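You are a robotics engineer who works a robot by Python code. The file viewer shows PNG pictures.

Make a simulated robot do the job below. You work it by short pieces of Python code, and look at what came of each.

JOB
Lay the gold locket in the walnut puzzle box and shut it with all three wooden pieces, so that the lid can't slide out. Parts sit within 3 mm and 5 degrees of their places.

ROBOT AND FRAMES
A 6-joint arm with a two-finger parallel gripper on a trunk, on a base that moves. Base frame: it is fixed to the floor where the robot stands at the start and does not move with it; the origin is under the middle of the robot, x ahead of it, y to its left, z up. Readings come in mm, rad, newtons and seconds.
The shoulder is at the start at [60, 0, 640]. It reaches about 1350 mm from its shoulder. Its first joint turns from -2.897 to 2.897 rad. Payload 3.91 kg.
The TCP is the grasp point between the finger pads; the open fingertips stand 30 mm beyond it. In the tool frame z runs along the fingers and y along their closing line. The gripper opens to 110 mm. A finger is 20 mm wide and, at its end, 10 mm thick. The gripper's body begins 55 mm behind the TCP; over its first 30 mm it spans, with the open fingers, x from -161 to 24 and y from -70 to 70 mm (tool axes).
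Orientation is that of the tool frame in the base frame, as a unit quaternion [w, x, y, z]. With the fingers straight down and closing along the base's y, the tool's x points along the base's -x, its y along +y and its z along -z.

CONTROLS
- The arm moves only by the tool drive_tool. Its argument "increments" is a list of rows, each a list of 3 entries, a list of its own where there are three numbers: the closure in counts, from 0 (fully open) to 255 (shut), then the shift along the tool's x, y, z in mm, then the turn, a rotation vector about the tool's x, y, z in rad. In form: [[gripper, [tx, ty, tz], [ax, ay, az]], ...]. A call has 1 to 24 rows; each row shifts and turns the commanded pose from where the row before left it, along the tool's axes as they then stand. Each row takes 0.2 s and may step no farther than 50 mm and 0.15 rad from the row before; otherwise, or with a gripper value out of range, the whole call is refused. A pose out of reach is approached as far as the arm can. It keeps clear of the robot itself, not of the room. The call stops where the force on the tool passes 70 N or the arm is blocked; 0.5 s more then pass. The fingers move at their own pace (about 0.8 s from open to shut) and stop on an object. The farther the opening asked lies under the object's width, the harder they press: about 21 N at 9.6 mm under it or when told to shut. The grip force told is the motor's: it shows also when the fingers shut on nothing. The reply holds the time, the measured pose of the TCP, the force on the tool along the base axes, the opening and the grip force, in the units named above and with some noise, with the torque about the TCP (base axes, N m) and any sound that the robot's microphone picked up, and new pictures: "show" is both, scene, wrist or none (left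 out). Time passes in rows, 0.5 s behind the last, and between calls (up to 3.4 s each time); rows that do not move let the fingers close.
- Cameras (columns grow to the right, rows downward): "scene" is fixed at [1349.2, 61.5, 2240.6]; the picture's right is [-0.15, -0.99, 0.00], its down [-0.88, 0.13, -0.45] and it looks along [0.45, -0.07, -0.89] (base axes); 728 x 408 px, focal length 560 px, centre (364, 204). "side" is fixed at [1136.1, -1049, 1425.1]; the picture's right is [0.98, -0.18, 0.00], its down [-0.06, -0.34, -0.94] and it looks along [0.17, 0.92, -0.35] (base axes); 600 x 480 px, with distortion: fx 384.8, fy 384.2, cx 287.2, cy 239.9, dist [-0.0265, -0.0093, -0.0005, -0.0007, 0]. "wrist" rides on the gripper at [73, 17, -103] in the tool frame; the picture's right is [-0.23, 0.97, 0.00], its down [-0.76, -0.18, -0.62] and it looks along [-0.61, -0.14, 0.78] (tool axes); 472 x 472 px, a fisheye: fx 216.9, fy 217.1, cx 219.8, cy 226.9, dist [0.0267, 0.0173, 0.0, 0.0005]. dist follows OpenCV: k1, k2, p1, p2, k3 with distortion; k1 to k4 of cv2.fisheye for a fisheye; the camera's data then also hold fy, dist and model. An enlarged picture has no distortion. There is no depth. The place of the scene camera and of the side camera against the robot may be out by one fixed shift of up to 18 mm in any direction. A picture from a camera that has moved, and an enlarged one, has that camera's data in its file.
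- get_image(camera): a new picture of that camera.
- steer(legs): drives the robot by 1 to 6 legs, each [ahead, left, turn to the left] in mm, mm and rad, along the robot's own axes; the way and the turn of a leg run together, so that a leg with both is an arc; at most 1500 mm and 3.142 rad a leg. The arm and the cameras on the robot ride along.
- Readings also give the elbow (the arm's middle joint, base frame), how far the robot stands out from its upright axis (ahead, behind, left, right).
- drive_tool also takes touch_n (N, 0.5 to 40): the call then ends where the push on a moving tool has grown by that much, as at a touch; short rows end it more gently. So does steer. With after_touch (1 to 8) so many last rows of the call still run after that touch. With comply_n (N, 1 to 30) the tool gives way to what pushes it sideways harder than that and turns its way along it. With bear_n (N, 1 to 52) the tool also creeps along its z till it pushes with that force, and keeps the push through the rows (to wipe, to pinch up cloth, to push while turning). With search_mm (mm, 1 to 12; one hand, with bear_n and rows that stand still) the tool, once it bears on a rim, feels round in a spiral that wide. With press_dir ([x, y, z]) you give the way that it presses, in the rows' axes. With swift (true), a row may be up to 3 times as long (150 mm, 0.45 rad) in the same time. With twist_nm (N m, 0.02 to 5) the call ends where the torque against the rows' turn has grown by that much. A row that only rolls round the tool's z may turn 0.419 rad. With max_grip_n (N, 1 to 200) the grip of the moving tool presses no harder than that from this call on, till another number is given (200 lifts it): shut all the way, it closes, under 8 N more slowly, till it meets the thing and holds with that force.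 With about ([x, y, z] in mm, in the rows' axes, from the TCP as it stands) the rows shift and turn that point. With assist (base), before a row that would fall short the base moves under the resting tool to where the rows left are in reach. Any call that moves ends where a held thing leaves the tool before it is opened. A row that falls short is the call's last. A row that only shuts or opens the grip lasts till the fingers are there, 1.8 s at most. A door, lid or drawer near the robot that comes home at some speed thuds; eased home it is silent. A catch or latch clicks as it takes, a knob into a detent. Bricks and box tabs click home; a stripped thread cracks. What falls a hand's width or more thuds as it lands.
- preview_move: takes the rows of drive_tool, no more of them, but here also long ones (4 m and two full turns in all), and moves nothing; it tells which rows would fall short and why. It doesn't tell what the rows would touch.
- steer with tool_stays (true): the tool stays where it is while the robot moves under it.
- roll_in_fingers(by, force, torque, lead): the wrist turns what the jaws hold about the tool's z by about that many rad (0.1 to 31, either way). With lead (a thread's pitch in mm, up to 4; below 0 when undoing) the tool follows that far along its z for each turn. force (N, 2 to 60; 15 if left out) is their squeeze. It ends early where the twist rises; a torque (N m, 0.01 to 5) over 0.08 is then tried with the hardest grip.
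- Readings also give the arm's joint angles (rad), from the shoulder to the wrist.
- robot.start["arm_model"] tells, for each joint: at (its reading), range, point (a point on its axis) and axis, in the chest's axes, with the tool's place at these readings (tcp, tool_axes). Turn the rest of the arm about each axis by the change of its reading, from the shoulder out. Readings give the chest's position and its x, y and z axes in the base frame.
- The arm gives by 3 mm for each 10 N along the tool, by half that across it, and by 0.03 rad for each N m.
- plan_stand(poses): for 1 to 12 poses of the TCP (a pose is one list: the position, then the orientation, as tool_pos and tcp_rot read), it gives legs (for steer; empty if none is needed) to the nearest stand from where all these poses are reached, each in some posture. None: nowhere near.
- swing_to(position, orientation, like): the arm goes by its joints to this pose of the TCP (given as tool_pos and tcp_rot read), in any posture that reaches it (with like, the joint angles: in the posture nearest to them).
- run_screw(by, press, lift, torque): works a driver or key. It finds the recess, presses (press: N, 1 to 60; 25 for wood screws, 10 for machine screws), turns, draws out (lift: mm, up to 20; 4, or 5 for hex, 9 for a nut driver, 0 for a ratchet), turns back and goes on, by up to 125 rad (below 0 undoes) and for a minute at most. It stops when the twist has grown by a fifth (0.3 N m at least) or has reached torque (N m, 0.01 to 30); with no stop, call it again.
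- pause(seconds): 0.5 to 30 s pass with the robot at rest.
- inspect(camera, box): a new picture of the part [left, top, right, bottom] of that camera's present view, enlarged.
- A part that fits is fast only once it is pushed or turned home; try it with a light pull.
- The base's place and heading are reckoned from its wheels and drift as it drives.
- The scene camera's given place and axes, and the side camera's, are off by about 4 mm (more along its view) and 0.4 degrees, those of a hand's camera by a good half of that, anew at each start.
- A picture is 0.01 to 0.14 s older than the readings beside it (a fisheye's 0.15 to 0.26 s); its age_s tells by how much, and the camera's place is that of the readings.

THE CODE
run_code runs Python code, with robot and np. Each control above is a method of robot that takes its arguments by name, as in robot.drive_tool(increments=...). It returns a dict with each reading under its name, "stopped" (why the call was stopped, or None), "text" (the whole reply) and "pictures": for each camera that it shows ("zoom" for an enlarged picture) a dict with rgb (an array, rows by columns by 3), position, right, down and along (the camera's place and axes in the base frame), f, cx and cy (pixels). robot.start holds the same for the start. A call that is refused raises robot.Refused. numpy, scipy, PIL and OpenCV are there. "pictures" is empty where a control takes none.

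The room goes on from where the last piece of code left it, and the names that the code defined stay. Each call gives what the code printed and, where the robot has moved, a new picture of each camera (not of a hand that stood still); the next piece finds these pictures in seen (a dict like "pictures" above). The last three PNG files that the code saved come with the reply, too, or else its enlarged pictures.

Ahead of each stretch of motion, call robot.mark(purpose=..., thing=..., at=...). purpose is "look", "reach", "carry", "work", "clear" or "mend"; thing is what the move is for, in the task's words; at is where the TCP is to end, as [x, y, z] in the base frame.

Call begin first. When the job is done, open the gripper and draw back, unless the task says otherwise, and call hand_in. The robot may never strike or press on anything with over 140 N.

Request:
begin()

```text
The code runs in /workdir/runs/start0.
t: 0.0
tool_pos: [643.5, 76.7, 1067.2]
tcp_rot: [-0.001, 0.001, 1.0, 0.0]
contact_force: [-0.2, -0.2, 0.0]
torque: [-0.03, -0.01, 0.01]
finger_gap: 110.1
gripper_force: 0.1
joint angles: [-0.131, -0.016, 0.0, 1.597, 0.0, 1.557, 0.131]
elbow: [96.9, 3.6, 1233.3]
robot x, y, heading: [2.3, 2.3, -0.003]
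stands out: [806.0, 305.0, 305.0, 305.0]
chest position: [61.4, -0.7, 637.8]
chest axes: [[1.0, 0.0, -0.0029], [0.0, 1.0, -0.0003], [0.0029, 0.0003, 1.0]]
at 0 s; pictures: scene, wrist, side
```

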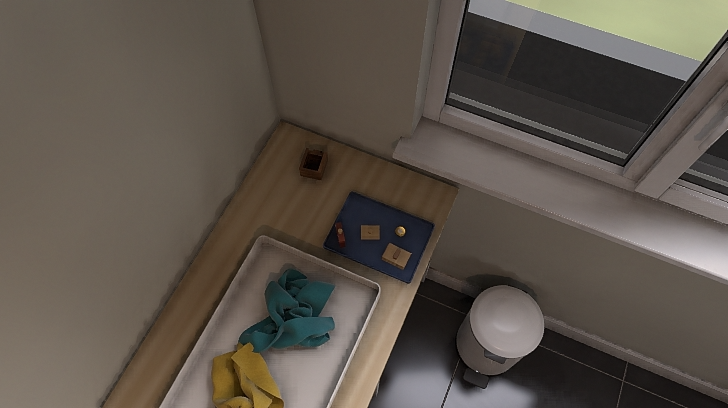

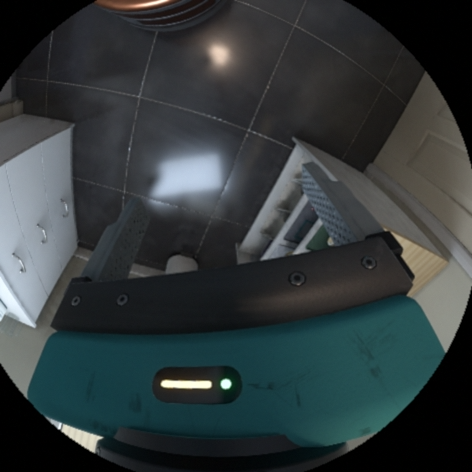

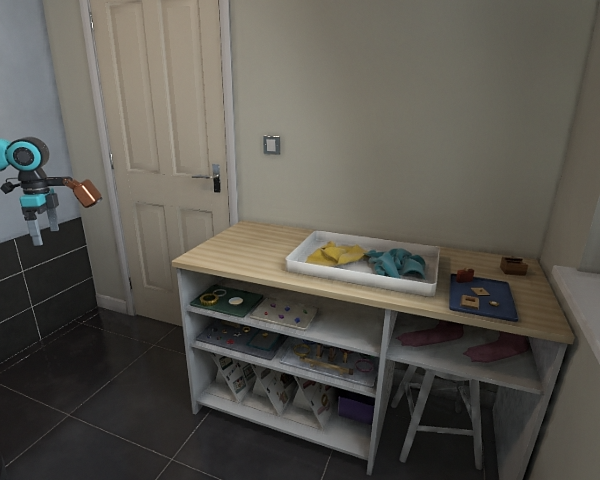

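```python
from PIL import Image
import json
print(robot.start.keys())
print(robot.start['arm_model'])
def save(p,name,scale=1):
    im=Image.fromarray(np.asarray(p['rgb']).astype('uint8'))
    if scale!=1: im=im.resize((int(im.width*scale),int(im.height*scale)),Image.LANCZOS)
    im.save(name)
def info(p): return {k:v for k,v in p.items() if k!='rgb'}
r=robot.inspect(camera='scene',box=[280,130,350,190]); zbox=r['pictures']['zoom']; print(info(zbox),zbox['rgb'].shape)
r=robot.inspect(camera='scene',box=[315,185,440,290]); zmat=r['pictures']['zoom']; print(info(zmat))
r=robot.inspect(camera='side',box=[440,245,540,325]); zside=r['pictures']['zoom']; print(info(zside))
```

```text
dict_keys(['stopped', 'text', 't', 'tool_pos', 'tcp_rot', 'contact_force', 'torque', 'finger_gap', 'gripper_force', 'joint angles', 'elbow', 'robot x, y, heading', 'stands out', 'chest position', 'chest axes', 'pictures', 'arm_model'])
{'at': [-0.13038, -0.01553, 0.0, 1.59733, 0.0, 1.55736, 0.1309], 'range': [[-2.86234, 2.86234], [-1.46608, 2.05949], [0.0, 0.0], [0.03491, 2.56563], [-2.86234, 2.86234], [-2.00713, 2.00713], [-3.00197, 3.00197]], 'point': [[-1.4, -0.1, -149.3], [-1.9, -0.2, 0.7], [-5.2, -0.6, 178.5], [33.0, 4.5, 594.3], [207.0, 27.3, 639.1], [576.0, 75.7, 636.1], [576.3, 75.7, 566.1]], 'axis': [[0.0029, 0.0003, -1.0], [-0.13, 0.9915, -0.0001], [0.0, 0.0, 0.0], [-0.13, 0.9915, -0.0001], [0.9915, 0.13, -0.008], [-0.13, 0.9915, -0.0001], [0.0053, 0.0006, -1.0]], 'slides': [False, False, False, False, False, False, False], 'tcp': [577.0, 75.8, 431.1], 'tool_axes': [[-1.0, 0.0005, -0.0053], [0.0005, 1.0, 0.0006], [0.0053, 0.0006, -1.0]]}
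{'position': array([1349.2,   61.5, 2240.6]), 'right': array([-0.1486, -0.9889,  0.    ]), 'down': array([-0.8819,  0.1325, -0.4524]), 'along': array([ 0.4474, -0.0672, -0.8918]), 'f': 3811.3, 'cx': 697.2, 'cy': 503.2, 'age_s': 0.02} (408, 728, 3)
{'position': array([1349.2,   61.5, 2240.6]), 'right': array([-0.1486, -0.9889,  0.    ]), 'down': array([-0.8819,  0.1325, -0.4524]), 'along': array([ 0.4474, -0.0672, -0.8918]), 'f': 2177.9, 'cx': 311.5, 'cy': 73.8, 'age_s': 0.02}
{'position': array([ 1136.1, -1049. ,  1425.1]), 'right': array([ 0.9841, -0.1775,  0.    ]), 'down': array([-0.0622, -0.345 , -0.9365]), 'along': array([ 0.1663,  0.9217, -0.3506]), 'f': 2227.7, 'cx': -889.3, 'cy': -27.0, 'age_s': 0.022}
at 0 s; pictures: 002_zoom.png, 003_zoom.png, 004_zoom.png
```

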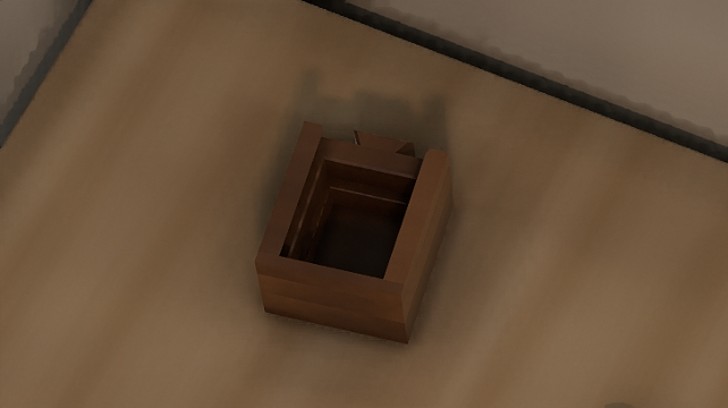

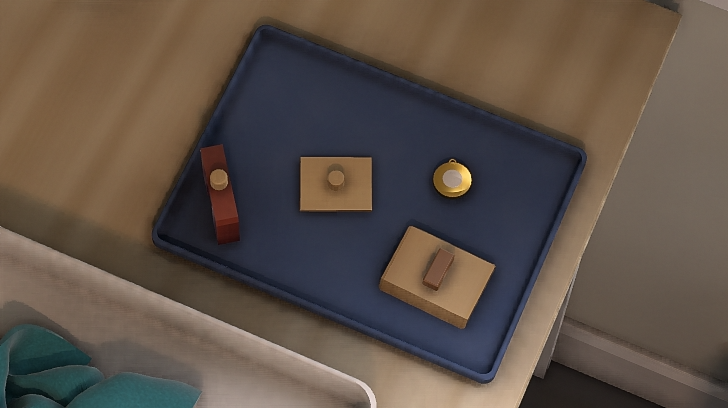

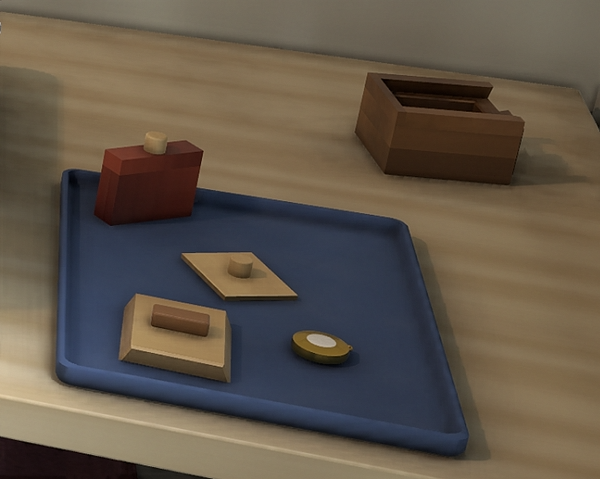

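```python
Z={}
def zoom(cam,box,name):
    r=robot.inspect(camera=cam,box=box); Z[name]=r['pictures']['zoom']; print(name,{k:Z[name][k] for k in ('f','cx','cy')}); return Z[name]
zoom('scene',[293,142,335,184],'sc_box')
zoom('side',[495,250,535,282],'sd_box')
zoom('side',[450,262,482,288],'sd_red')
```

```text
sc_box {'f': 5444.7, 'cx': 849.7, 'cy': 602.3}
sd_box {'f': 5529.3, 'cx': -3015.3, 'cy': -142.5}
sd_red {'f': 5564.5, 'cx': -2306.3, 'cy': -273.9}
at 0 s; pictures: 005_zoom.png, 006_zoom.png, 007_zoom.png
```

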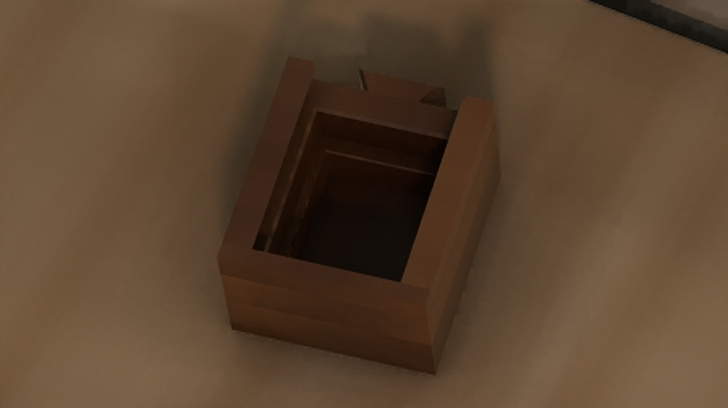

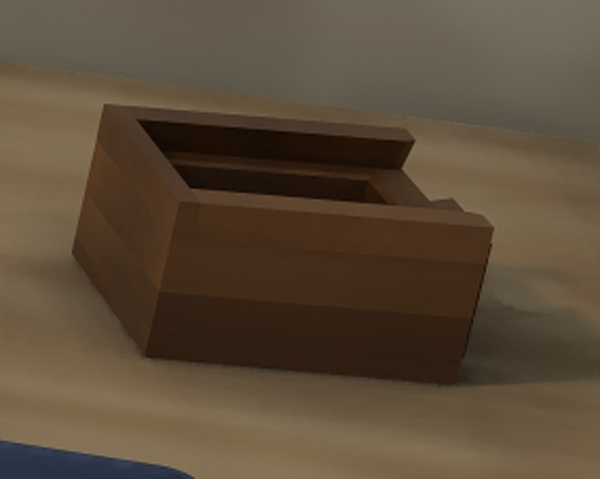

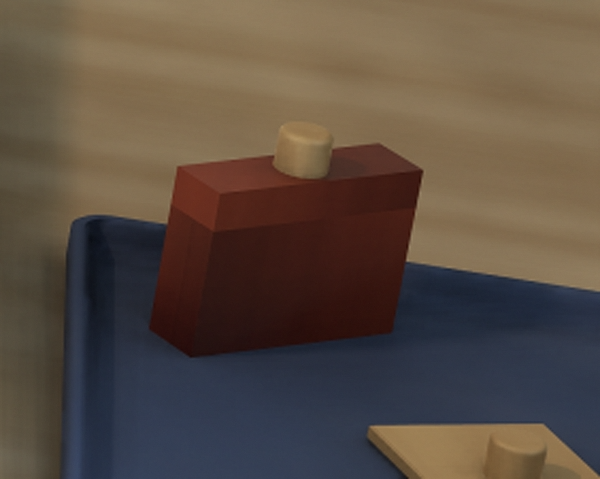

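```python
zoom('scene',[322,218,386,254],'sc_red')
zoom('scene',[365,236,429,272],'sc_lid')
zoom('side',[455,282,505,314],'sd_lid')
```

```text
sc_red {'f': 6352.2, 'cx': 477.3, 'cy': -158.7}
sc_lid {'f': 6352.2, 'cx': -10.0, 'cy': -362.7}
sd_lid {'f': 4478.3, 'cx': -1966.5, 'cy': -445.5}
at 0 s; pictures: 008_zoom.png, 009_zoom.png, 010_zoom.png
```

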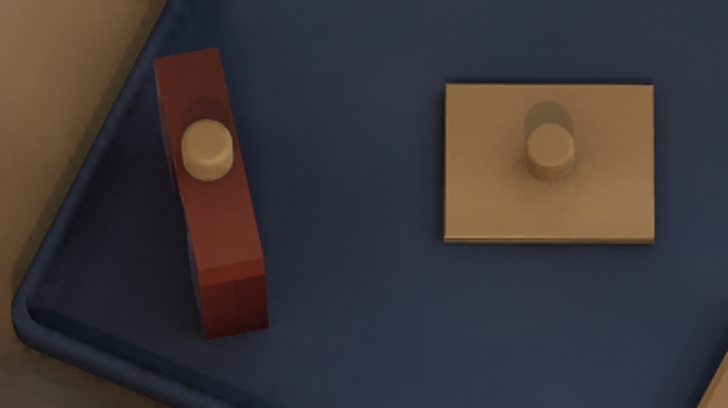

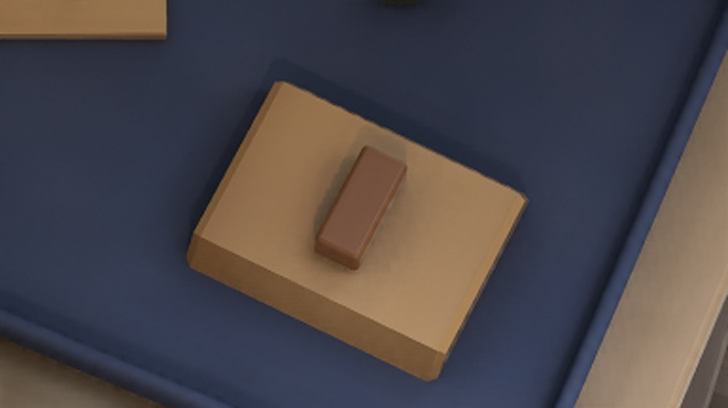

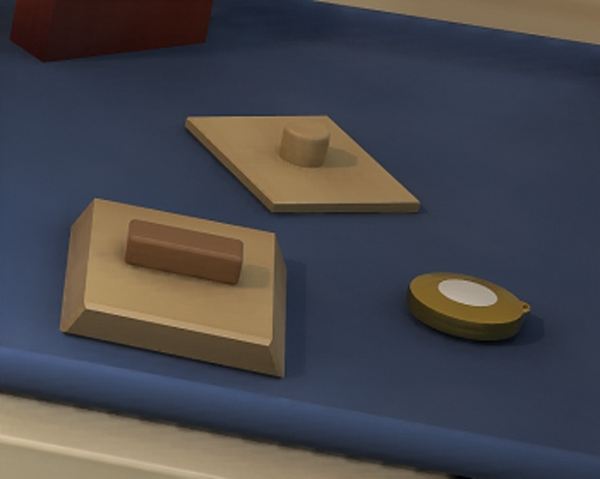

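```python
def ray(p,uv):
    d=np.array(p['along'])+np.array(p['right'])*(uv[0]-p['cx'])/p['f']+np.array(p['down'])*(uv[1]-p['cy'])/p.get('fy',p['f'])
    return np.array(p['position'],float),d/np.linalg.norm(d)
def tri(obs):
    A=np.zeros((3,3));b=np.zeros(3);rs=[]
    for p,uv in obs:
        o,d=ray(Z[p] if isinstance(p,str) else p,uv); M=np.eye(3)-np.outer(d,d);A+=M;b+=M@o;rs.append((o,M))
    x=np.linalg.solve(A,b)
    return x,[np.linalg.norm(M@(x-o)) for o,M in rs]
def onz(p,uv,z):
    o,d=ray(Z[p] if isinstance(p,str) else p,uv); return o+d*(z-o[2])/d[2]
np.set_printoptions(precision=2,suppress=True,linewidth=150)
pts={'box top closed-left':[('sc_box',(219,264)),('sd_box',(105,104))],
'box top closed-right':[('sc_box',(427,308)),('sd_box',(179,201))],
'box top open-right':[('sc_box',(494,100)),('sd_box',(493,227))],
'box top open-left':[('sc_box',(289,57)),('sd_box',(407,128))],
'box bot closed-right':[('sc_box',(435,375)),('sd_box',(146,356))],
'box bot closed-left':[('sc_box',(231,328)),('sd_box',(73,254))],
'red top a':[('sc_red',(154,58)),('sd_red',(381,143))],
'red top b':[('sc_red',(218,47)),('sd_red',(423,170))],
'red top c':[('sc_red',(263,259)),('sd_red',(218,194))],
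'red top d':[('sc_red',(198,270)),('sd_red',(178,166))],
'red bot c':[('sc_red',(268,328)),('sd_red',(192,357))],
'red bot d':[('sc_red',(206,339)),('sd_red',(150,328))],
'red knob':[('sc_red',(207,143)),('sd_red',(306,133))],
'cov a':[('sc_red',(446,84)),('sd_lid',(327,116))],
'cov b':[('sc_red',(653,86)),('sd_lid',(420,204))],
'cov c':[('sc_red',(654,238)),('sd_lid',(274,204))],
'cov d':[('sc_red',(444,237)),('sd_lid',(186,117))],
'cov knob':[('sc_red',(550,144)),('sd_lid',(306,128))],
'lid top a':[('sc_lid',(285,82)),('sd_lid',(275,233))],
'lid top b':[('sc_lid',(522,194)),('sd_lid',(271,343))],
'lid top c':[('sc_lid',(440,353)),('sd_lid',(84,307))],
'lid top d':[('sc_lid',(200,236)),('sd_lid',(96,199))],
'lid bot c':[('sc_lid',(432,380)),('sd_lid',(60,331))],
'locket':[(zmat,(452,179)),('sd_lid',(467,292))],
}
P={}
for k,v in pts.items():
    P[k],e=tri(v); print(k,P[k],np.array(e))
S0=robot.start['pictures']
print({k:info(v) for k,v in S0.items()})
```

```text
box top closed-left [2182.78  124.42  854.06] [0.26 0.26]
box top closed-right [2158.34   65.69  854.04] [0.71 0.71]
box top open-right [2225.89   38.12  853.99] [1.59 1.59]
box top open-left [2250.79   97.    853.87] [1.06 1.06]
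box bot closed-right [2159.85   66.29  810.46] [1.19 1.19]
box bot closed-left [2185.07  125.45  810.39] [1.34 1.34]
red top a [1995.75   43.1   858.04] [0.94 0.94]
red top b [1996.31   27.57  857.96] [1.02 1.02]
red top c [1940.02   24.24  857.88] [1. 1.]
red top d [1939.49   39.75  858.09] [0.92 0.92]
red bot c [1940.52   24.21  814.63] [0.84 0.84]
red bot d [1939.52   39.54  814.94] [1.1 1.1]
red knob [1967.58   33.59  867.29] [0.91 0.91]
cov a [1996.58  -27.6   818.24] [1.07 1.07]
cov b [1988.98  -78.06  817.44] [0.92 0.92]
cov c [1948.39  -71.64  817.95] [1.08 1.08]
cov d [1955.99  -21.08  818.34] [1.17 1.17]
cov knob [1972.29  -49.59  828.07] [1.22 1.22]
lid top a [1929.01  -97.28  824.74] [0.92 0.92]
lid top b [1892.01 -148.42  824.07] [1.16 1.16]
lid top c [1855.68 -121.96  823.35] [0.93 0.93]
lid top d [1893.04  -70.58  824.27] [0.88 0.88]
lid bot c [1851.87 -119.77  815.29] [1.22 1.22]
locket [1961.88 -131.5   822.43] [0.79 0.79]
{'scene': {'position': array([1349.2,   61.5, 2240.6]), 'right': array([-0.15, -0.99,  0.  ]), 'down': array([-0.88,  0.13, -0.45]), 'along': array([ 0.45, -0.07, -0.89]), 'f': 560.5, 'cx': 364.0, 'cy': 204.0, 'age_s': 0.02}, 'wrist': {'position': array([ 571.5,   93.5, 1168.6]), 'right': array([ 0.23,  0.97, -0.  ]), 'down': array([ 0.76, -0.18,  0.62]), 'along': array([ 0.61, -0.14, -0.78]), 'f': 216.9, 'cx': 219.8, 'cy': 226.9, 'fy': 217.1, 'dist': array([0.03, 0.02, 0.  , 0.  ]), 'model': 'fisheye', 'age_s': 0.218}, 'side': {'position': array([ 1136.1, -1049. ,  1425.1]), 'right': array([ 0.98, -0.18,  0.  ]), 'down': array([-0.06, -0.34, -0.94]), 'along': array([ 0.17,  0.92, -0.35]), 'f': 384.8, 'cx': 287.2, 'cy': 239.9, 'fy': 384.2, 'dist': array([-0.03, -0.01, -0.  , -0.  ,  0.  ]), 'model': 'radial', 'age_s': 0.022}}
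at 0 s; pictures: none, as the robot has not moved
```

```python
import cv2
sc=robot.get_image(camera='scene')['pictures']['scene']; sd=robot.get_image(camera='side')['pictures']['side']
save(sc,'a.png',2); save(sd,'b.png',2)
w0=robot.start['pictures']['wrist']; save(w0,'c.png',2)
print(info(sd))
```

```text
{'position': array([ 1136.1, -1049. ,  1425.1]), 'right': array([ 0.98, -0.18,  0.  ]), 'down': array([-0.06, -0.34, -0.94]), 'along': array([ 0.17,  0.92, -0.35]), 'f': 384.8, 'cx': 287.2, 'cy': 239.9, 'fy': 384.2, 'dist': array([-0.03, -0.01, -0.  , -0.  ,  0.  ]), 'model': 'radial', 'age_s': 0.022}
at 0 s; pictures: a.png, b.png, c.png
```

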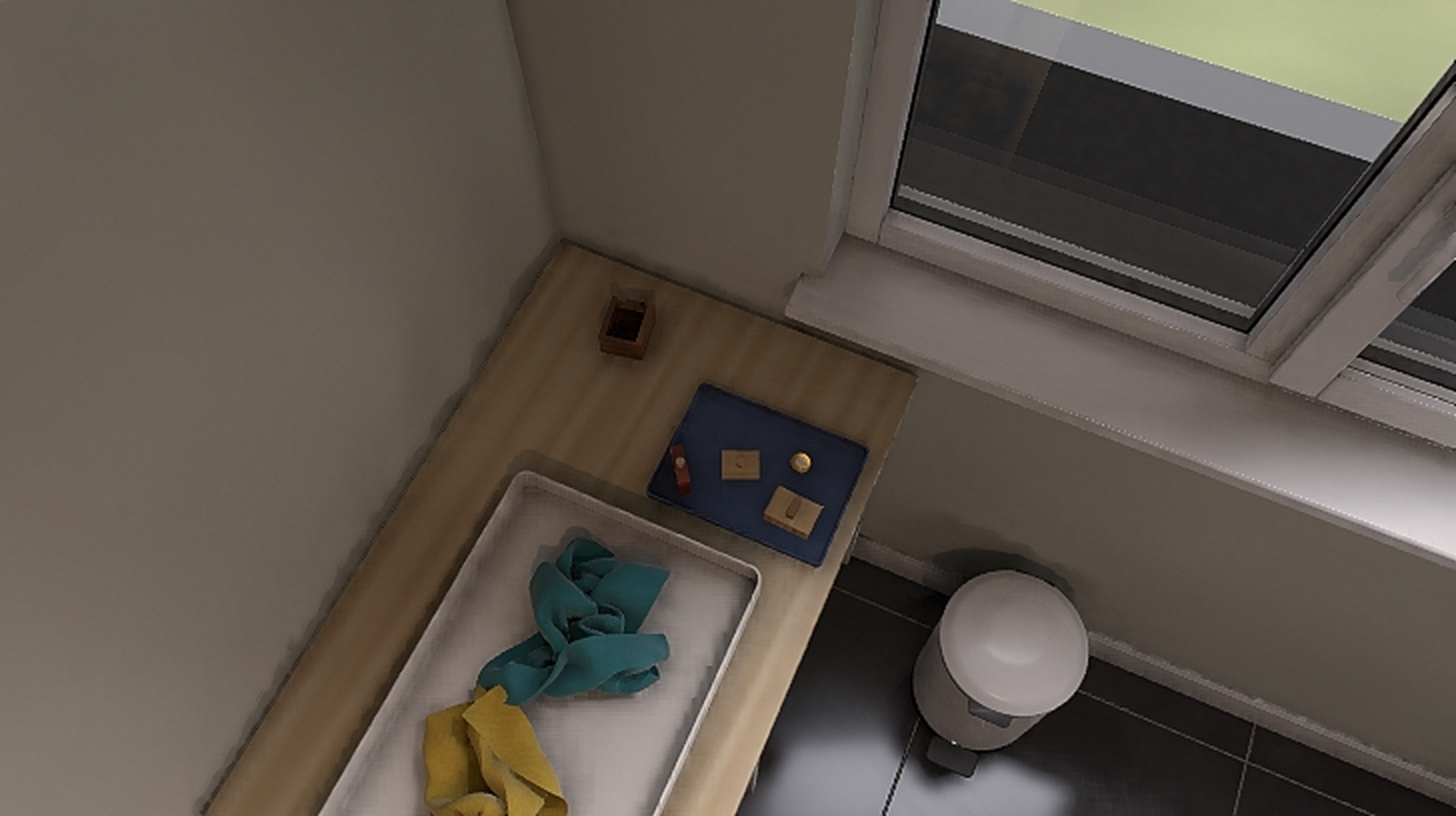

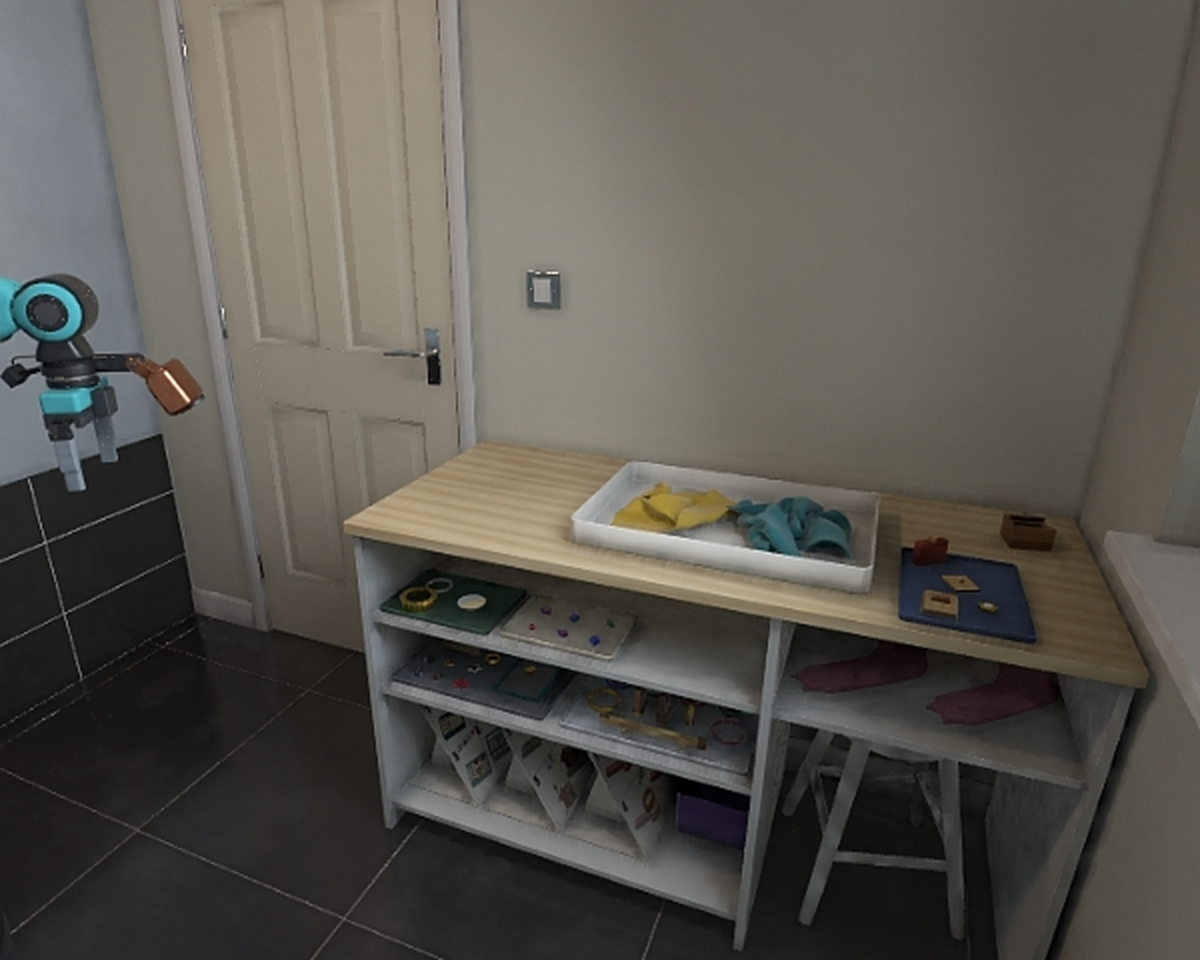

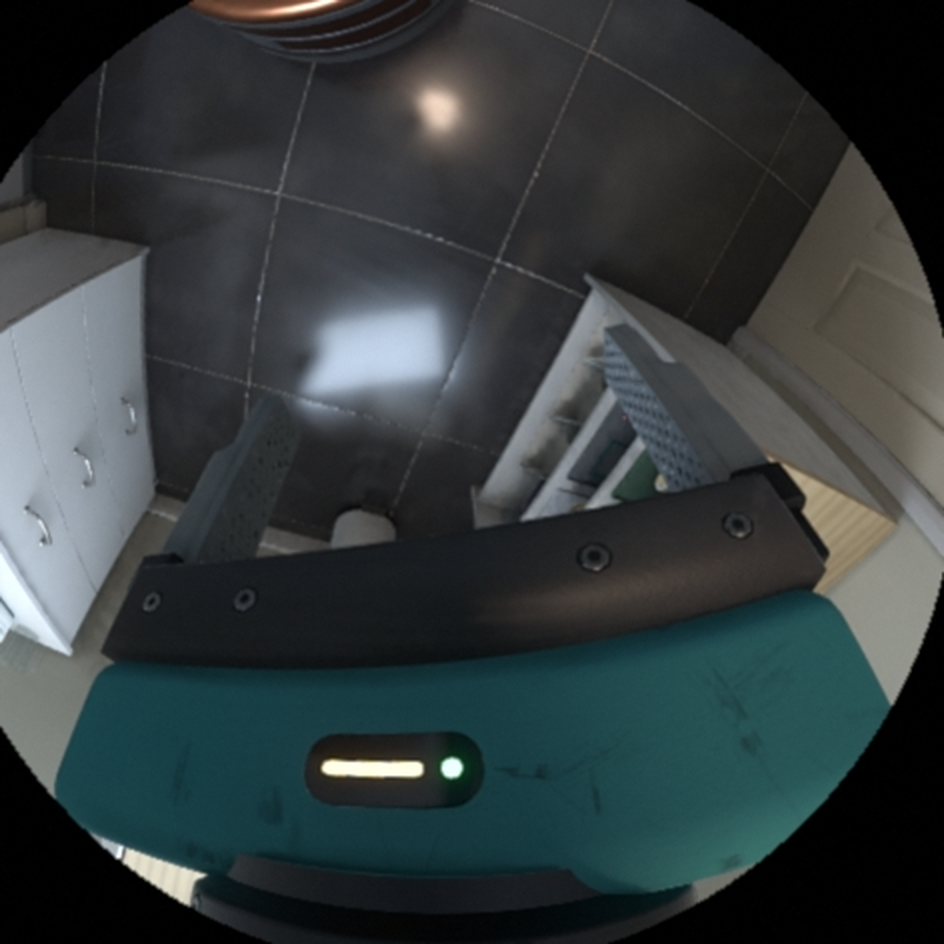

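```python
def ray(p,uv):
    if isinstance(p,str): p=Z[p]
    K=np.array([[p['f'],0,p['cx']],[0,p.get('fy',p['f']),p['cy']],[0,0,1.]])
    pt=np.array([[uv]],float)
    if p.get('model')=='fisheye':
        xd=(uv[0]-p['cx'])/K[0,0]; yd=(uv[1]-p['cy'])/K[1,1]; td=np.hypot(xd,yd); k=p['dist']; t=td
        for _ in range(30): t=t-(t*(1+k[0]*t**2+k[1]*t**4+k[2]*t**6+k[3]*t**8)-td)/(1+3*k[0]*t**2+5*k[1]*t**4+7*k[2]*t**6+9*k[3]*t**8)
        v=np.array([np.sin(t)*xd/max(td,1e-9),np.sin(t)*yd/max(td,1e-9),np.cos(t)])
    elif p.get('model')=='radial':
        x,y=cv2.undistortPoints(pt,K,np.array(p['dist'],float))[0,0]; v=np.array([x,y,1])
    else: v=np.array([(uv[0]-p['cx'])/K[0,0],(uv[1]-p['cy'])/K[1,1],1])
    d=np.array(p['right'])*v[0]+np.array(p['down'])*v[1]+np.array(p['along'])*v[2]
    return np.array(p['position'],float),d/np.linalg.norm(d)
def proj(p,X):
    if isinstance(p,str): p=Z[p]
    X=np.atleast_2d(X)-np.array(p['position']); x=X@np.array(p['right']);y=X@np.array(p['down']);z=X@np.array(p['along'])
    if p.get('model')=='fisheye':
        r=np.hypot(x,y);t=np.arctan2(r,z);k=p['dist'];td=t*(1+k[0]*t**2+k[1]*t**4+k[2]*t**6+k[3]*t**8);a=td*x/r;b=td*y/r
    else:
        a=x/z;b=y/z
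        if p.get('model')=='radial':
            k=p['dist'];r2=a*a+b*b;s=1+k[0]*r2+k[1]*r2*r2
            a,b=a*s+2*k[2]*a*b+k[3]*(r2+2*a*a),b*s+k[2]*(r2+2*b*b)+2*k[3]*a*b
    return np.c_[p['cx']+p['f']*a,p['cy']+p.get('fy',p['f'])*b]
h=lambda u,v:(u/2-.25,v/2-.25)
for n,uv in {'back corner':(562,240),'front-window corner':(917,377),'front low':(735,814),'back low':(203,814),'tray1':(703,383),'tray2':(868,447),'tray3':(819,566),'tray4':(646,494)}.items(): print(n,onz(sc,h(*uv),810))
for n,uv in {'front left':(344,523),'back left':(480,443),'front right':(1148,677),'back right':(1075,517)}.items(): print('side',n,onz(sd,h(*uv),810))
for n,uv in {'leg left':(388,828),'leg mid':(738,950),'stool1':(805,924),'stool2':(958,938),'room corner':(195,612),'wall':(0,745),'door':(270,630)}.items(): print('floor',n,onz(sd,h(*uv),0))
print('sill',tri([(sc,h(785,314)),(sd,h(1106,535))]))
print('white tray',tri([(sc,h(760,570)),(sd,h(872,570))]),tri([(sc,h(520,472)),(sd,h(878,493))]))
for n,uv in {'pedal':(950,770),'binbase':(975,748),'skirt':(1100,657),'skirt2':(1440,795)}.items(): print(n,onz(sc,h(*uv),0))
print('bin top',onz(sc,h(1013,643),280))
for n,uv in {'cab near':(148,250),'cab far':(156,488),'cab mid':(146,355),'counter leg':(588,278),'leg mid':(478,490),'bin':(365,512),'wall':(30,160)}.items(): print('wrist floor',n,onz(w0,h(*uv),0))
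zoom('side',[0,125,115,255],'hand')
```

```text
back corner [2394.68  165.28  810.  ]
front-window corner [2076.95 -324.53  810.  ]
front low [1522.06   27.61  810.  ]
back low [1617.65  663.73  810.  ]
tray1 [2113.33  -15.94  810.  ]
tray2 [1977.7  -231.31  810.  ]
tray3 [1815.65 -130.8   810.  ]
tray4 [1953.18   85.72  810.  ]
side front left [932.99 410.61 810.  ]
side back left [1232.76  886.87  810.  ]
side front right [2064.84 -330.95  810.  ]
side back right [2397.34  174.14  810.  ]
floor leg left [947.79 430.8    0.  ]
floor leg mid [1655.63  -24.63    0.  ]
floor stool1 [1815.29    5.64    0.  ]
floor stool2 [2110.19  -88.04    0.  ]
floor room corner [ 208.03 1593.75    0.  ]
floor wall [-134.82  908.67    0.  ]
floor door [ 501.92 1418.49    0.  ]
sill (array([2141.01, -136.64,  929.88]), [np.float64(2.2102534068131607), np.float64(2.2102534068126443)])
white tray (array([1804.76,  -47.58,  857.41]), [np.float64(1.471055612442405), np.float64(1.471055612442351)]) (array([1987.23,  248.02,  863.42]), [np.float64(0.0799116757647532), np.float64(0.07991167576459927)])
pedal [1637.76 -413.25    0.  ]
binbase [1670.73 -471.04    0.  ]
skirt [1806.89 -764.08    0.  ]
skirt2 [ 1454.03 -1326.71     0.  ]
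bin top [1796.81 -515.8   280.  ]
wrist floor cab near [ 531.66 -781.03    0.  ]
wrist floor cab far [ 1377.24 -1340.73     0.  ]
wrist floor cab mid [ 836.35 -982.01    0.  ]
wrist floor counter leg [958.56 424.94   0.  ]
wrist floor leg mid [1669.64  -19.71    0.  ]
wrist floor bin [1687.34 -469.02    0.  ]
wrist floor wall [   79.59 -1072.74     0.  ]
hand {'f': 1385.6, 'cx': 1139.1, 'cy': 422.7}
at 0 s; pictures: 013_zoom.png
```

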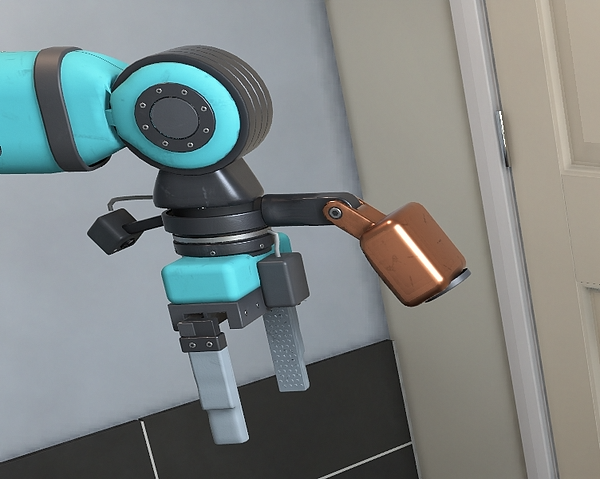

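```python
def avgzoom(cam,box,name,n=6):
    ims=[]
    for i in range(n):
        p=robot.inspect(camera=cam,box=box)['pictures']['zoom']; ims.append(p['rgb'].astype(float))
    p=dict(p); p['rgb']=np.mean(ims,0); Z[name]=p; return p
def crop(p,box,s,name=None):
    if isinstance(p,str): p=Z[p]
    l,t,r_,b=[int(x) for x in box]; q=dict(p)
    q['rgb']=cv2.resize(np.asarray(p['rgb'],np.float32)[t:b,l:r_],None,fx=s,fy=s,interpolation=cv2.INTER_CUBIC)
    q['f']=p['f']*s
    if 'fy' in p: q['fy']=p['fy']*s
    q['cx']=(p['cx']-l+.5)*s-.5; q['cy']=(p['cy']-t+.5)*s-.5
    if name: Z[name]=q
    return q
def show(p,fn,gamma=1.,gain=1.,segs=None,pts=None,grid=0):
    if isinstance(p,str): p=Z[p]
    im=(np.clip(gain*(np.clip(np.asarray(p['rgb'],float),0,255)/255)**gamma,0,1)*255).astype('uint8').copy()
    if grid:
        for x in range(0,im.shape[1],grid):
            cv2.putText(im,str(x),(x+2,12),0,.35,(255,255,0),1)
            for y in range(0,im.shape[0],grid): cv2.drawMarker(im,(x,y),(255,255,0),0,5,1)
        for y in range(0,im.shape[0],grid): cv2.putText(im,str(y),(2,y-2),0,.35,(255,255,0),1)
    if segs is not None:
        for a,b in segs:
            q=proj(p,np.linspace(a,b,12))
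            cv2.polylines(im,[np.round(q*16).astype(np.int32)],False,(0,255,0),1,cv2.LINE_AA,4)
    if pts is not None:
        for q in proj(p,np.array(pts)): cv2.drawMarker(im,(int(round(q[0])),int(round(q[1]))),(0,255,255),0,7,1)
    Image.fromarray(im).save(fn)
avgzoom('scene',[293,142,335,184],'sc_box',8); avgzoom('side',[495,250,535,282],'sd_box',8)
show(crop('sc_box',[200,40,520,390],3,'A'),'a.png',.6,1.5,grid=100)
show(crop('sd_box',[50,80,530,400],2.5,'B'),'b.png',.6,1.4,grid=100)
avgzoom('scene',[385,222,417,240],'sc_lock',3); show(crop('sc_lock',[264,104,464,304],4,'C'),'c.png',.8,1.1,grid=100)
```

```text
at 0 s; pictures: a.png, b.png, c.png
```

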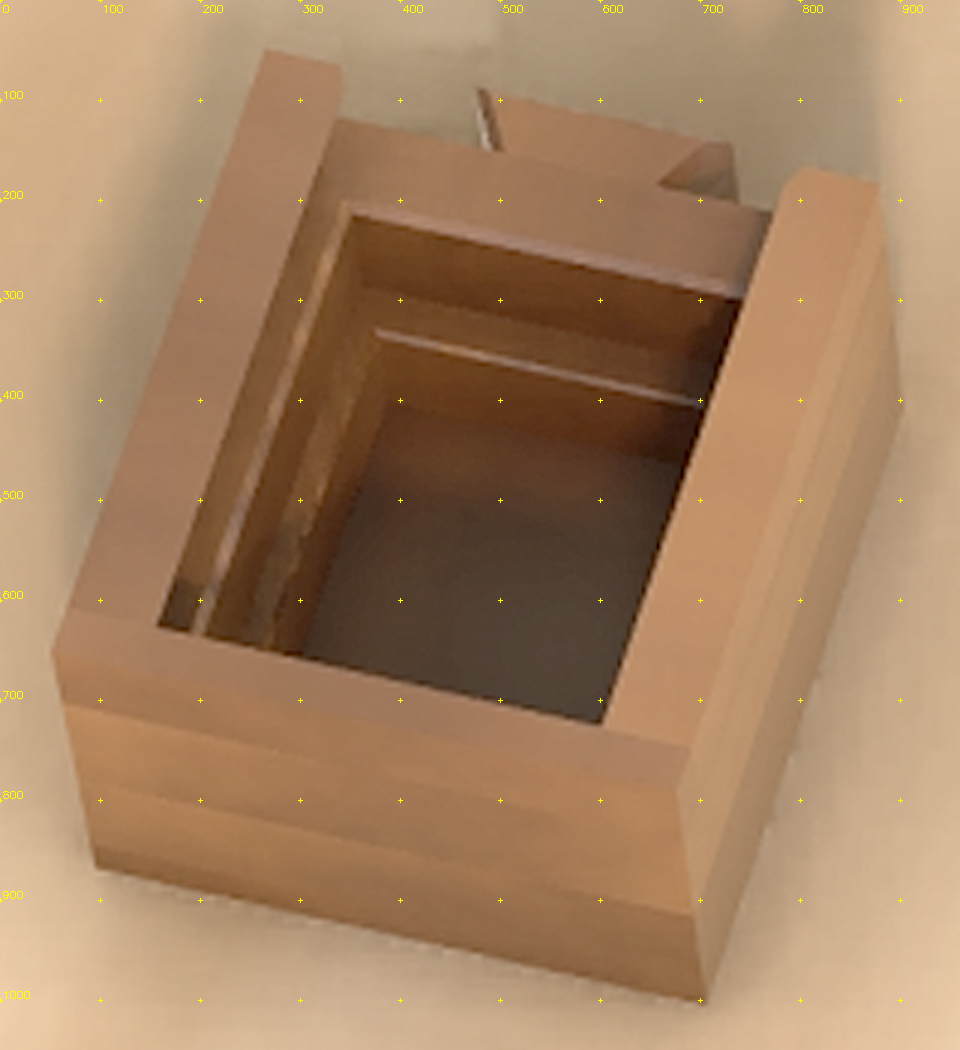

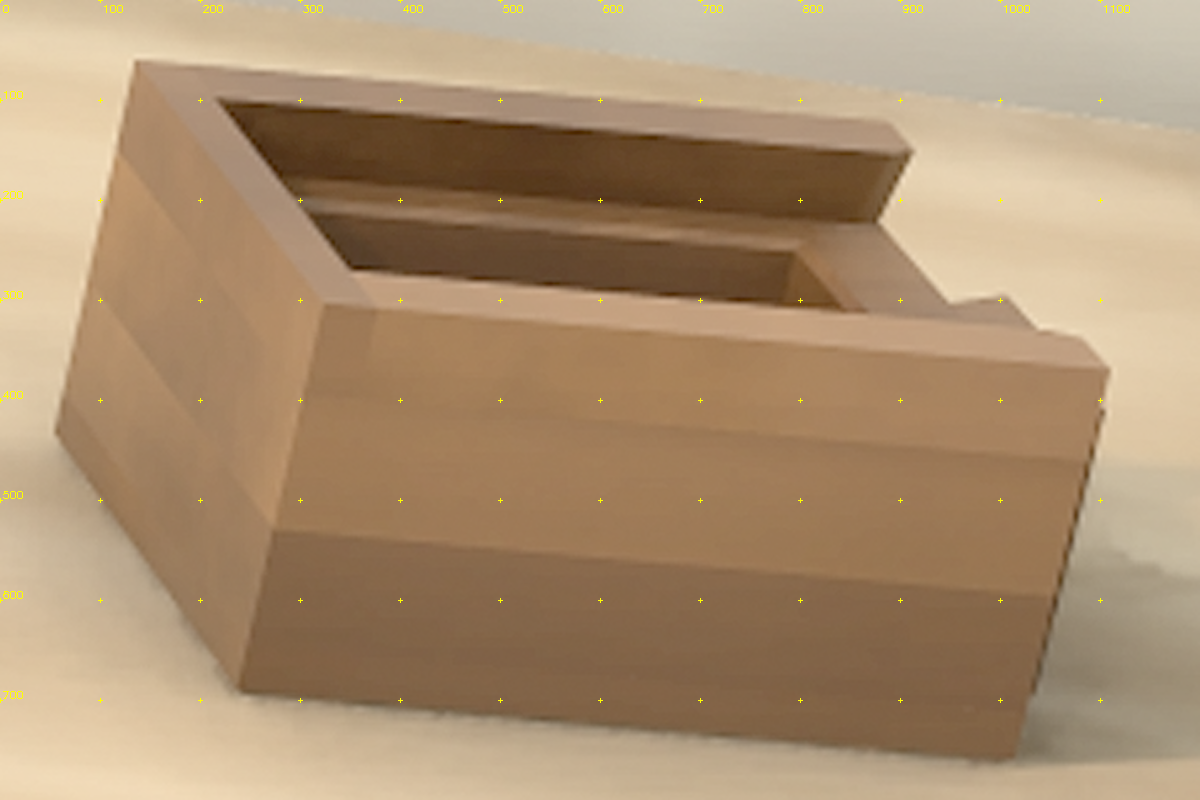

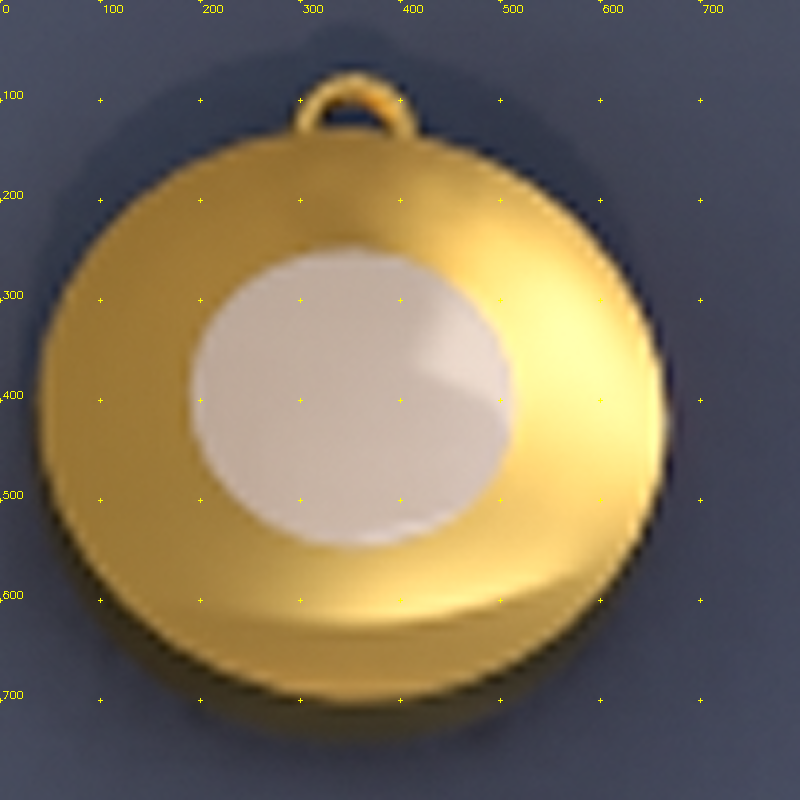

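```python
ZT=854.0
c=[onz('A',uv,ZT) for uv in [(52,655),(677,789),(880,184),(265,49)]]
print(c)
C0=np.mean(c,0); ax=(c[2]+c[3]-c[0]-c[1])/2; L=np.linalg.norm(ax); ax/=L; ay=np.array([-ax[1],ax[0],0]); W=np.linalg.norm((c[0]+c[3]-c[1]-c[2])/2)
print(C0,L,W,np.degrees(np.arctan2(ax[1],ax[0])))
def loc(X): d=X-C0; return np.array([d@ax,d@ay,d[2]])
def onplane(p,uv,X0,n):
    o,d=ray(p,uv); return o+d*((X0-o)@n)/(d@n)
print('side corners',[loc(onz('B',uv,ZT)) for uv in [(135,60),(325,302),(1110,368),(890,121)]])
print('closed face levels',[loc(onplane('A',uv,c[0],ax)) for uv in [(62,702),(80,782),(96,868),(706,1003),(694,916)]])
c1=onz('B',(325,302),ZT)
print('side levels',[loc(onplane('B',uv,c1,ay)) for uv in [(1088,461),(1055,598),(1015,760),(274,530),(239,691)]])
print('top inner',[loc(onz('A',uv,ZT)) for uv in [(157,626),(601,724),(343,85),(340,66),(785,185),(803,168)]])
for zz in (-10.3,):
  print('lid floor',[loc(onz('A',uv,ZT+zz)) for uv in [(336,117),(345,202),(352,213),(742,298),(195,632),(208,636),(483,88),(503,153),(659,186),(712,141),(731,143)]])
for zz in (-25.5,):
  print('ledge',[loc(onz('A',uv,ZT+zz)) for uv in [(362,285),(377,331),(700,403),(270,648),(225,640)]])
for zz in (-40,):
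  print('floor',[loc(onz('A',uv,ZT+zz)) for uv in [(388,405),(680,462),(303,655)]])
print('locket',[onz('C',uv,819) for uv in [(38,415),(668,415),(350,130),(350,700),(355,75)]], onz('C',(351,397),822.4))
U=np.array([np.cos(np.radians(-33)),np.sin(np.radians(-33)),0]);V=np.array([-U[1],U[0],0])
uv_=lambda X:np.array([X@U,X@V,X[2]])
print('sill wall',uv_(onz(sc,h(803,273),930)),uv_(onz(sc,h(825,272),930)),uv_(onz(sc,h(785,314),930)))
# wall corner: vertical line seen by both cams
print('corner',[uv_(onz(sc,h(560,232),z)) for z in (800,810,820)])
def vline(p,uvs):
    o,d1=ray(p,uvs[0]);_,d2=ray(p,uvs[1]); return o[:2],d1[:2]/np.linalg.norm(d1[:2]),d2[:2]/np.linalg.norm(d2[:2])
print(vline(sc,[h(507,3),h(557,225)]),vline(sd,[h(1192,15),h(1082,505)]))
print('box',uv_(C0))
zoom('scene',[250,70,330,150],'sc_corner'); zoom('side',[510,200,600,290],'sd_corner')
```

```text
[array([2185.21,  124.69,  854.  ]), array([2160.96,   65.63,  854.  ]), array([2227.23,   37.67,  854.  ]), array([2252.21,   96.76,  854.  ])]
[2206.4    81.19  854.  ] 72.25745974406786 63.99896436204503 -22.75360334308487
side corners [array([-39.05,  30.77,   0.  ]), array([-38.93, -33.09,   0.  ]), array([ 32.66, -33.72,   0.  ]), array([32.91, 30.16,  0.  ])]
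closed face levels [array([-36.37,  31.87,  -9.11]), array([-36.37,  31.69, -24.79]), array([-36.37,  31.85, -42.1 ]), array([-36.37, -32.05, -41.89]), array([-36.37, -32.06, -24.26])]
side levels [array([ 32.98, -33.09, -10.46]), array([ 33.01, -33.09, -25.6 ]), array([ 32.97, -33.09, -43.67]), array([-38.98, -33.09, -25.36]), array([-38.92, -33.09, -43.45])]
top inner [array([-30.67,  22.88,   0.  ]), array([-30.65, -22.63,   0.  ]), array([34.06, 23.27,  0.  ]), array([36.14, 24.21,  0.  ]), array([ 33.6 , -22.92,   0.  ]), array([ 35.96, -24.11,   0.  ])]
lid floor [array([ 36.3 ,  25.62, -10.3 ]), array([ 26.87,  21.84, -10.3 ]), array([ 25.8 ,  20.78, -10.3 ]), array([ 25.8, -20. , -10.3]), array([-24.82,  21.79, -10.3 ]), array([-24.94,  20.41, -10.3 ]), array([ 43.25,  12.24, -10.3 ]), array([ 36.34,   8.09, -10.3 ]), array([ 36.44,  -8.24, -10.3 ]), array([ 42.87, -11.92, -10.3 ]), array([ 43.11, -13.84, -10.3 ])]
ledge [array([ 26.63,  21.36, -25.5 ]), array([ 21.77,  18.31, -25.5 ]), array([ 21.61, -15.75, -25.5 ]), array([-16.5 ,  18.01, -25.5 ]), array([-16.72,  22.65, -25.5 ])]
floor [array([ 21.83,  18.46, -40.  ]), array([ 22.63, -12.31, -40.  ]), array([ -8.6 ,  18.31, -40.  ])]
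locket [array([1965.72, -119.01,  819.  ]), array([1961.66, -146.03,  819.  ]), array([1977.08, -134.8 ,  819.  ]), array([1950.44, -130.  ,  819.  ]), array([1979.64, -135.49,  819.  ])] [1963.07 -132.12  822.4 ]
sill wall [1939.49 1054.82  930.  ] [1953.75 1027.48  930.  ] [1867.39 1051.32  930.  ]
corner [array([1936.19, 1457.52,  800.  ]), array([1930.37, 1452.86,  810.  ]), array([1924.55, 1448.2 ,  820.  ])]
(array([1349.2,   61.5]), array([0.99, 0.1 ]), array([0.99, 0.1 ])) (array([ 1136.1, -1049. ]), array([0.72, 0.69]), array([0.72, 0.69]))
box [1806.23 1269.78  854.  ]
sc_corner {'f': 2858.5, 'cx': 741.4, 'cy': 683.4}
sd_corner {'f': 1993.0, 'cx': -1115.0, 'cy': 211.2}
at 0 s; pictures: 033_zoom.png, 034_zoom.png
```

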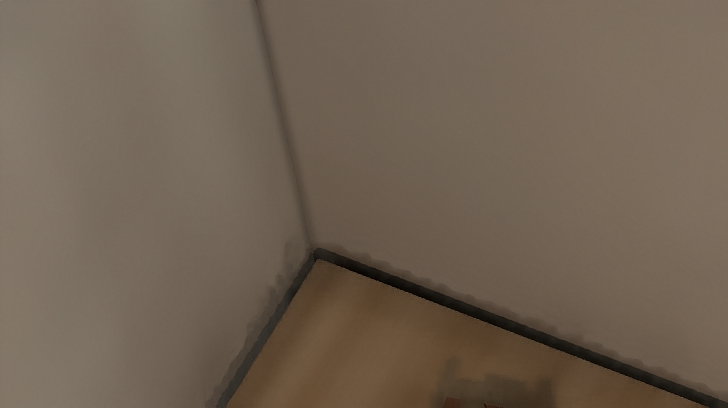

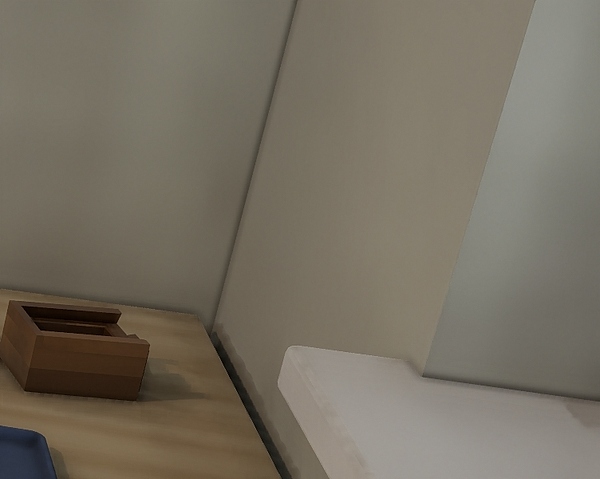

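```python
def xline(a,b):
    o1,d1=ray(*a);o2,d2=ray(*b); t=np.linalg.solve(np.c_[d1[:2],-d2[:2]],(o2-o1)[:2]); return o1+d1*t[0]
print('wall corner',uv_(xline(('sc_corner',(283,120)),('sd_corner',(260,150)))))
print('reveal',uv_(xline((sc,h(845,90)),('sd_corner',(480,180)))))
print('sill tip',uv_(tri([(sc,h(785,314)),('sd_corner',(288,347))])[0]))
print('counter corner',uv_(tri([('sc_corner',(318,259)),('sd_corner',(194,314))])[0]))
from scipy.spatial.transform import Rotation as Rot
def R_of(q): return Rot.from_quat([q[1],q[2],q[3],q[0]]).as_matrix()
def q_of(R): q=Rot.from_matrix(R).as_quat(); return [float(q[3]),float(q[0]),float(q[1]),float(q[2])]
st=robot.start; R0=R_of(st['tcp_rot']); p0=np.array(st['tool_pos'])
print(st['tool_pos'],st['tcp_rot'])
def tl(uv,y=0): return R0.T@(onplane('hand',uv,p0+R0[:,1]*y,R0[:,1])-p0)
for n,uv,y in [('lamp low',(412,306),0),('lamp tip',(470,272),0),('lamp top',(412,202),0),('cam out',(87,234),17),('cam low',(108,256),17),('cam top',(120,209),17),('cable',(108,203),17),('finger near l',(215,443),-65),('finger near r',(243,445),-65),('finger far l',(281,392),55),('finger far r',(306,392),55),('wrist top',(190,46),0),('wrist front',(272,110),0),('j5 centre',(169,117),-55),('box',(290,305),-15)]: print(n,tl(uv,y))
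print(proj('hand',[p0,p0+R0@[0,0,-205],p0+R0@[73,17,-103],p0+R0@[10,-65,30],p0+R0@[-10,-65,30],p0+R0@[10,55,30],p0+R0@[-10,55,30]]))
avgzoom('side',[10,195,70,252],'fing0',2); show(crop('fing0',[0,0,600,479],2,'F0'),'a.png',1,1,grid=100)
```

```text
wall corner [1929.29 1454.22  920.57]
reveal [1932.02 1026.82 1312.  ]
sill tip [1868.85 1050.47  935.34]
counter corner [1912.44 1439.85  810.08]
[643.5, 76.7, 1067.2] [-0.001, 0.001, 1.0, 0.0]
lamp low [-120.65   -0.    -65.19]
lamp tip [-167.01    0.    -90.34]
lamp top [-134.41   -0.   -146.26]
cam out [ 100.61   17.   -126.67]
cam low [  90.46   17.   -109.45]
cam top [  74.16   17.   -144.61]
cable [  81.14   17.   -149.36]
finger near l [ 10.37 -65.    15.49]
finger near r [ -8.03 -65.    18.31]
finger far l [ 9.38 55.   16.86]
finger far r [-9.32 55.   17.97]
wrist top [  -6.12   -0.   -262.88]
wrist front [ -50.79   -0.   -216.87]
j5 centre [  -6.61  -55.   -220.53]
box [-40.31 -15.   -73.93]
[[261.72 393.79]
 [199.85 128.15]
 [135.93 263.43]
 [220.24 461.14]
 [249.58 459.42]
 [283.78 407.1 ]
 [310.1  405.7 ]]
at 0 s; pictures: a.png
```

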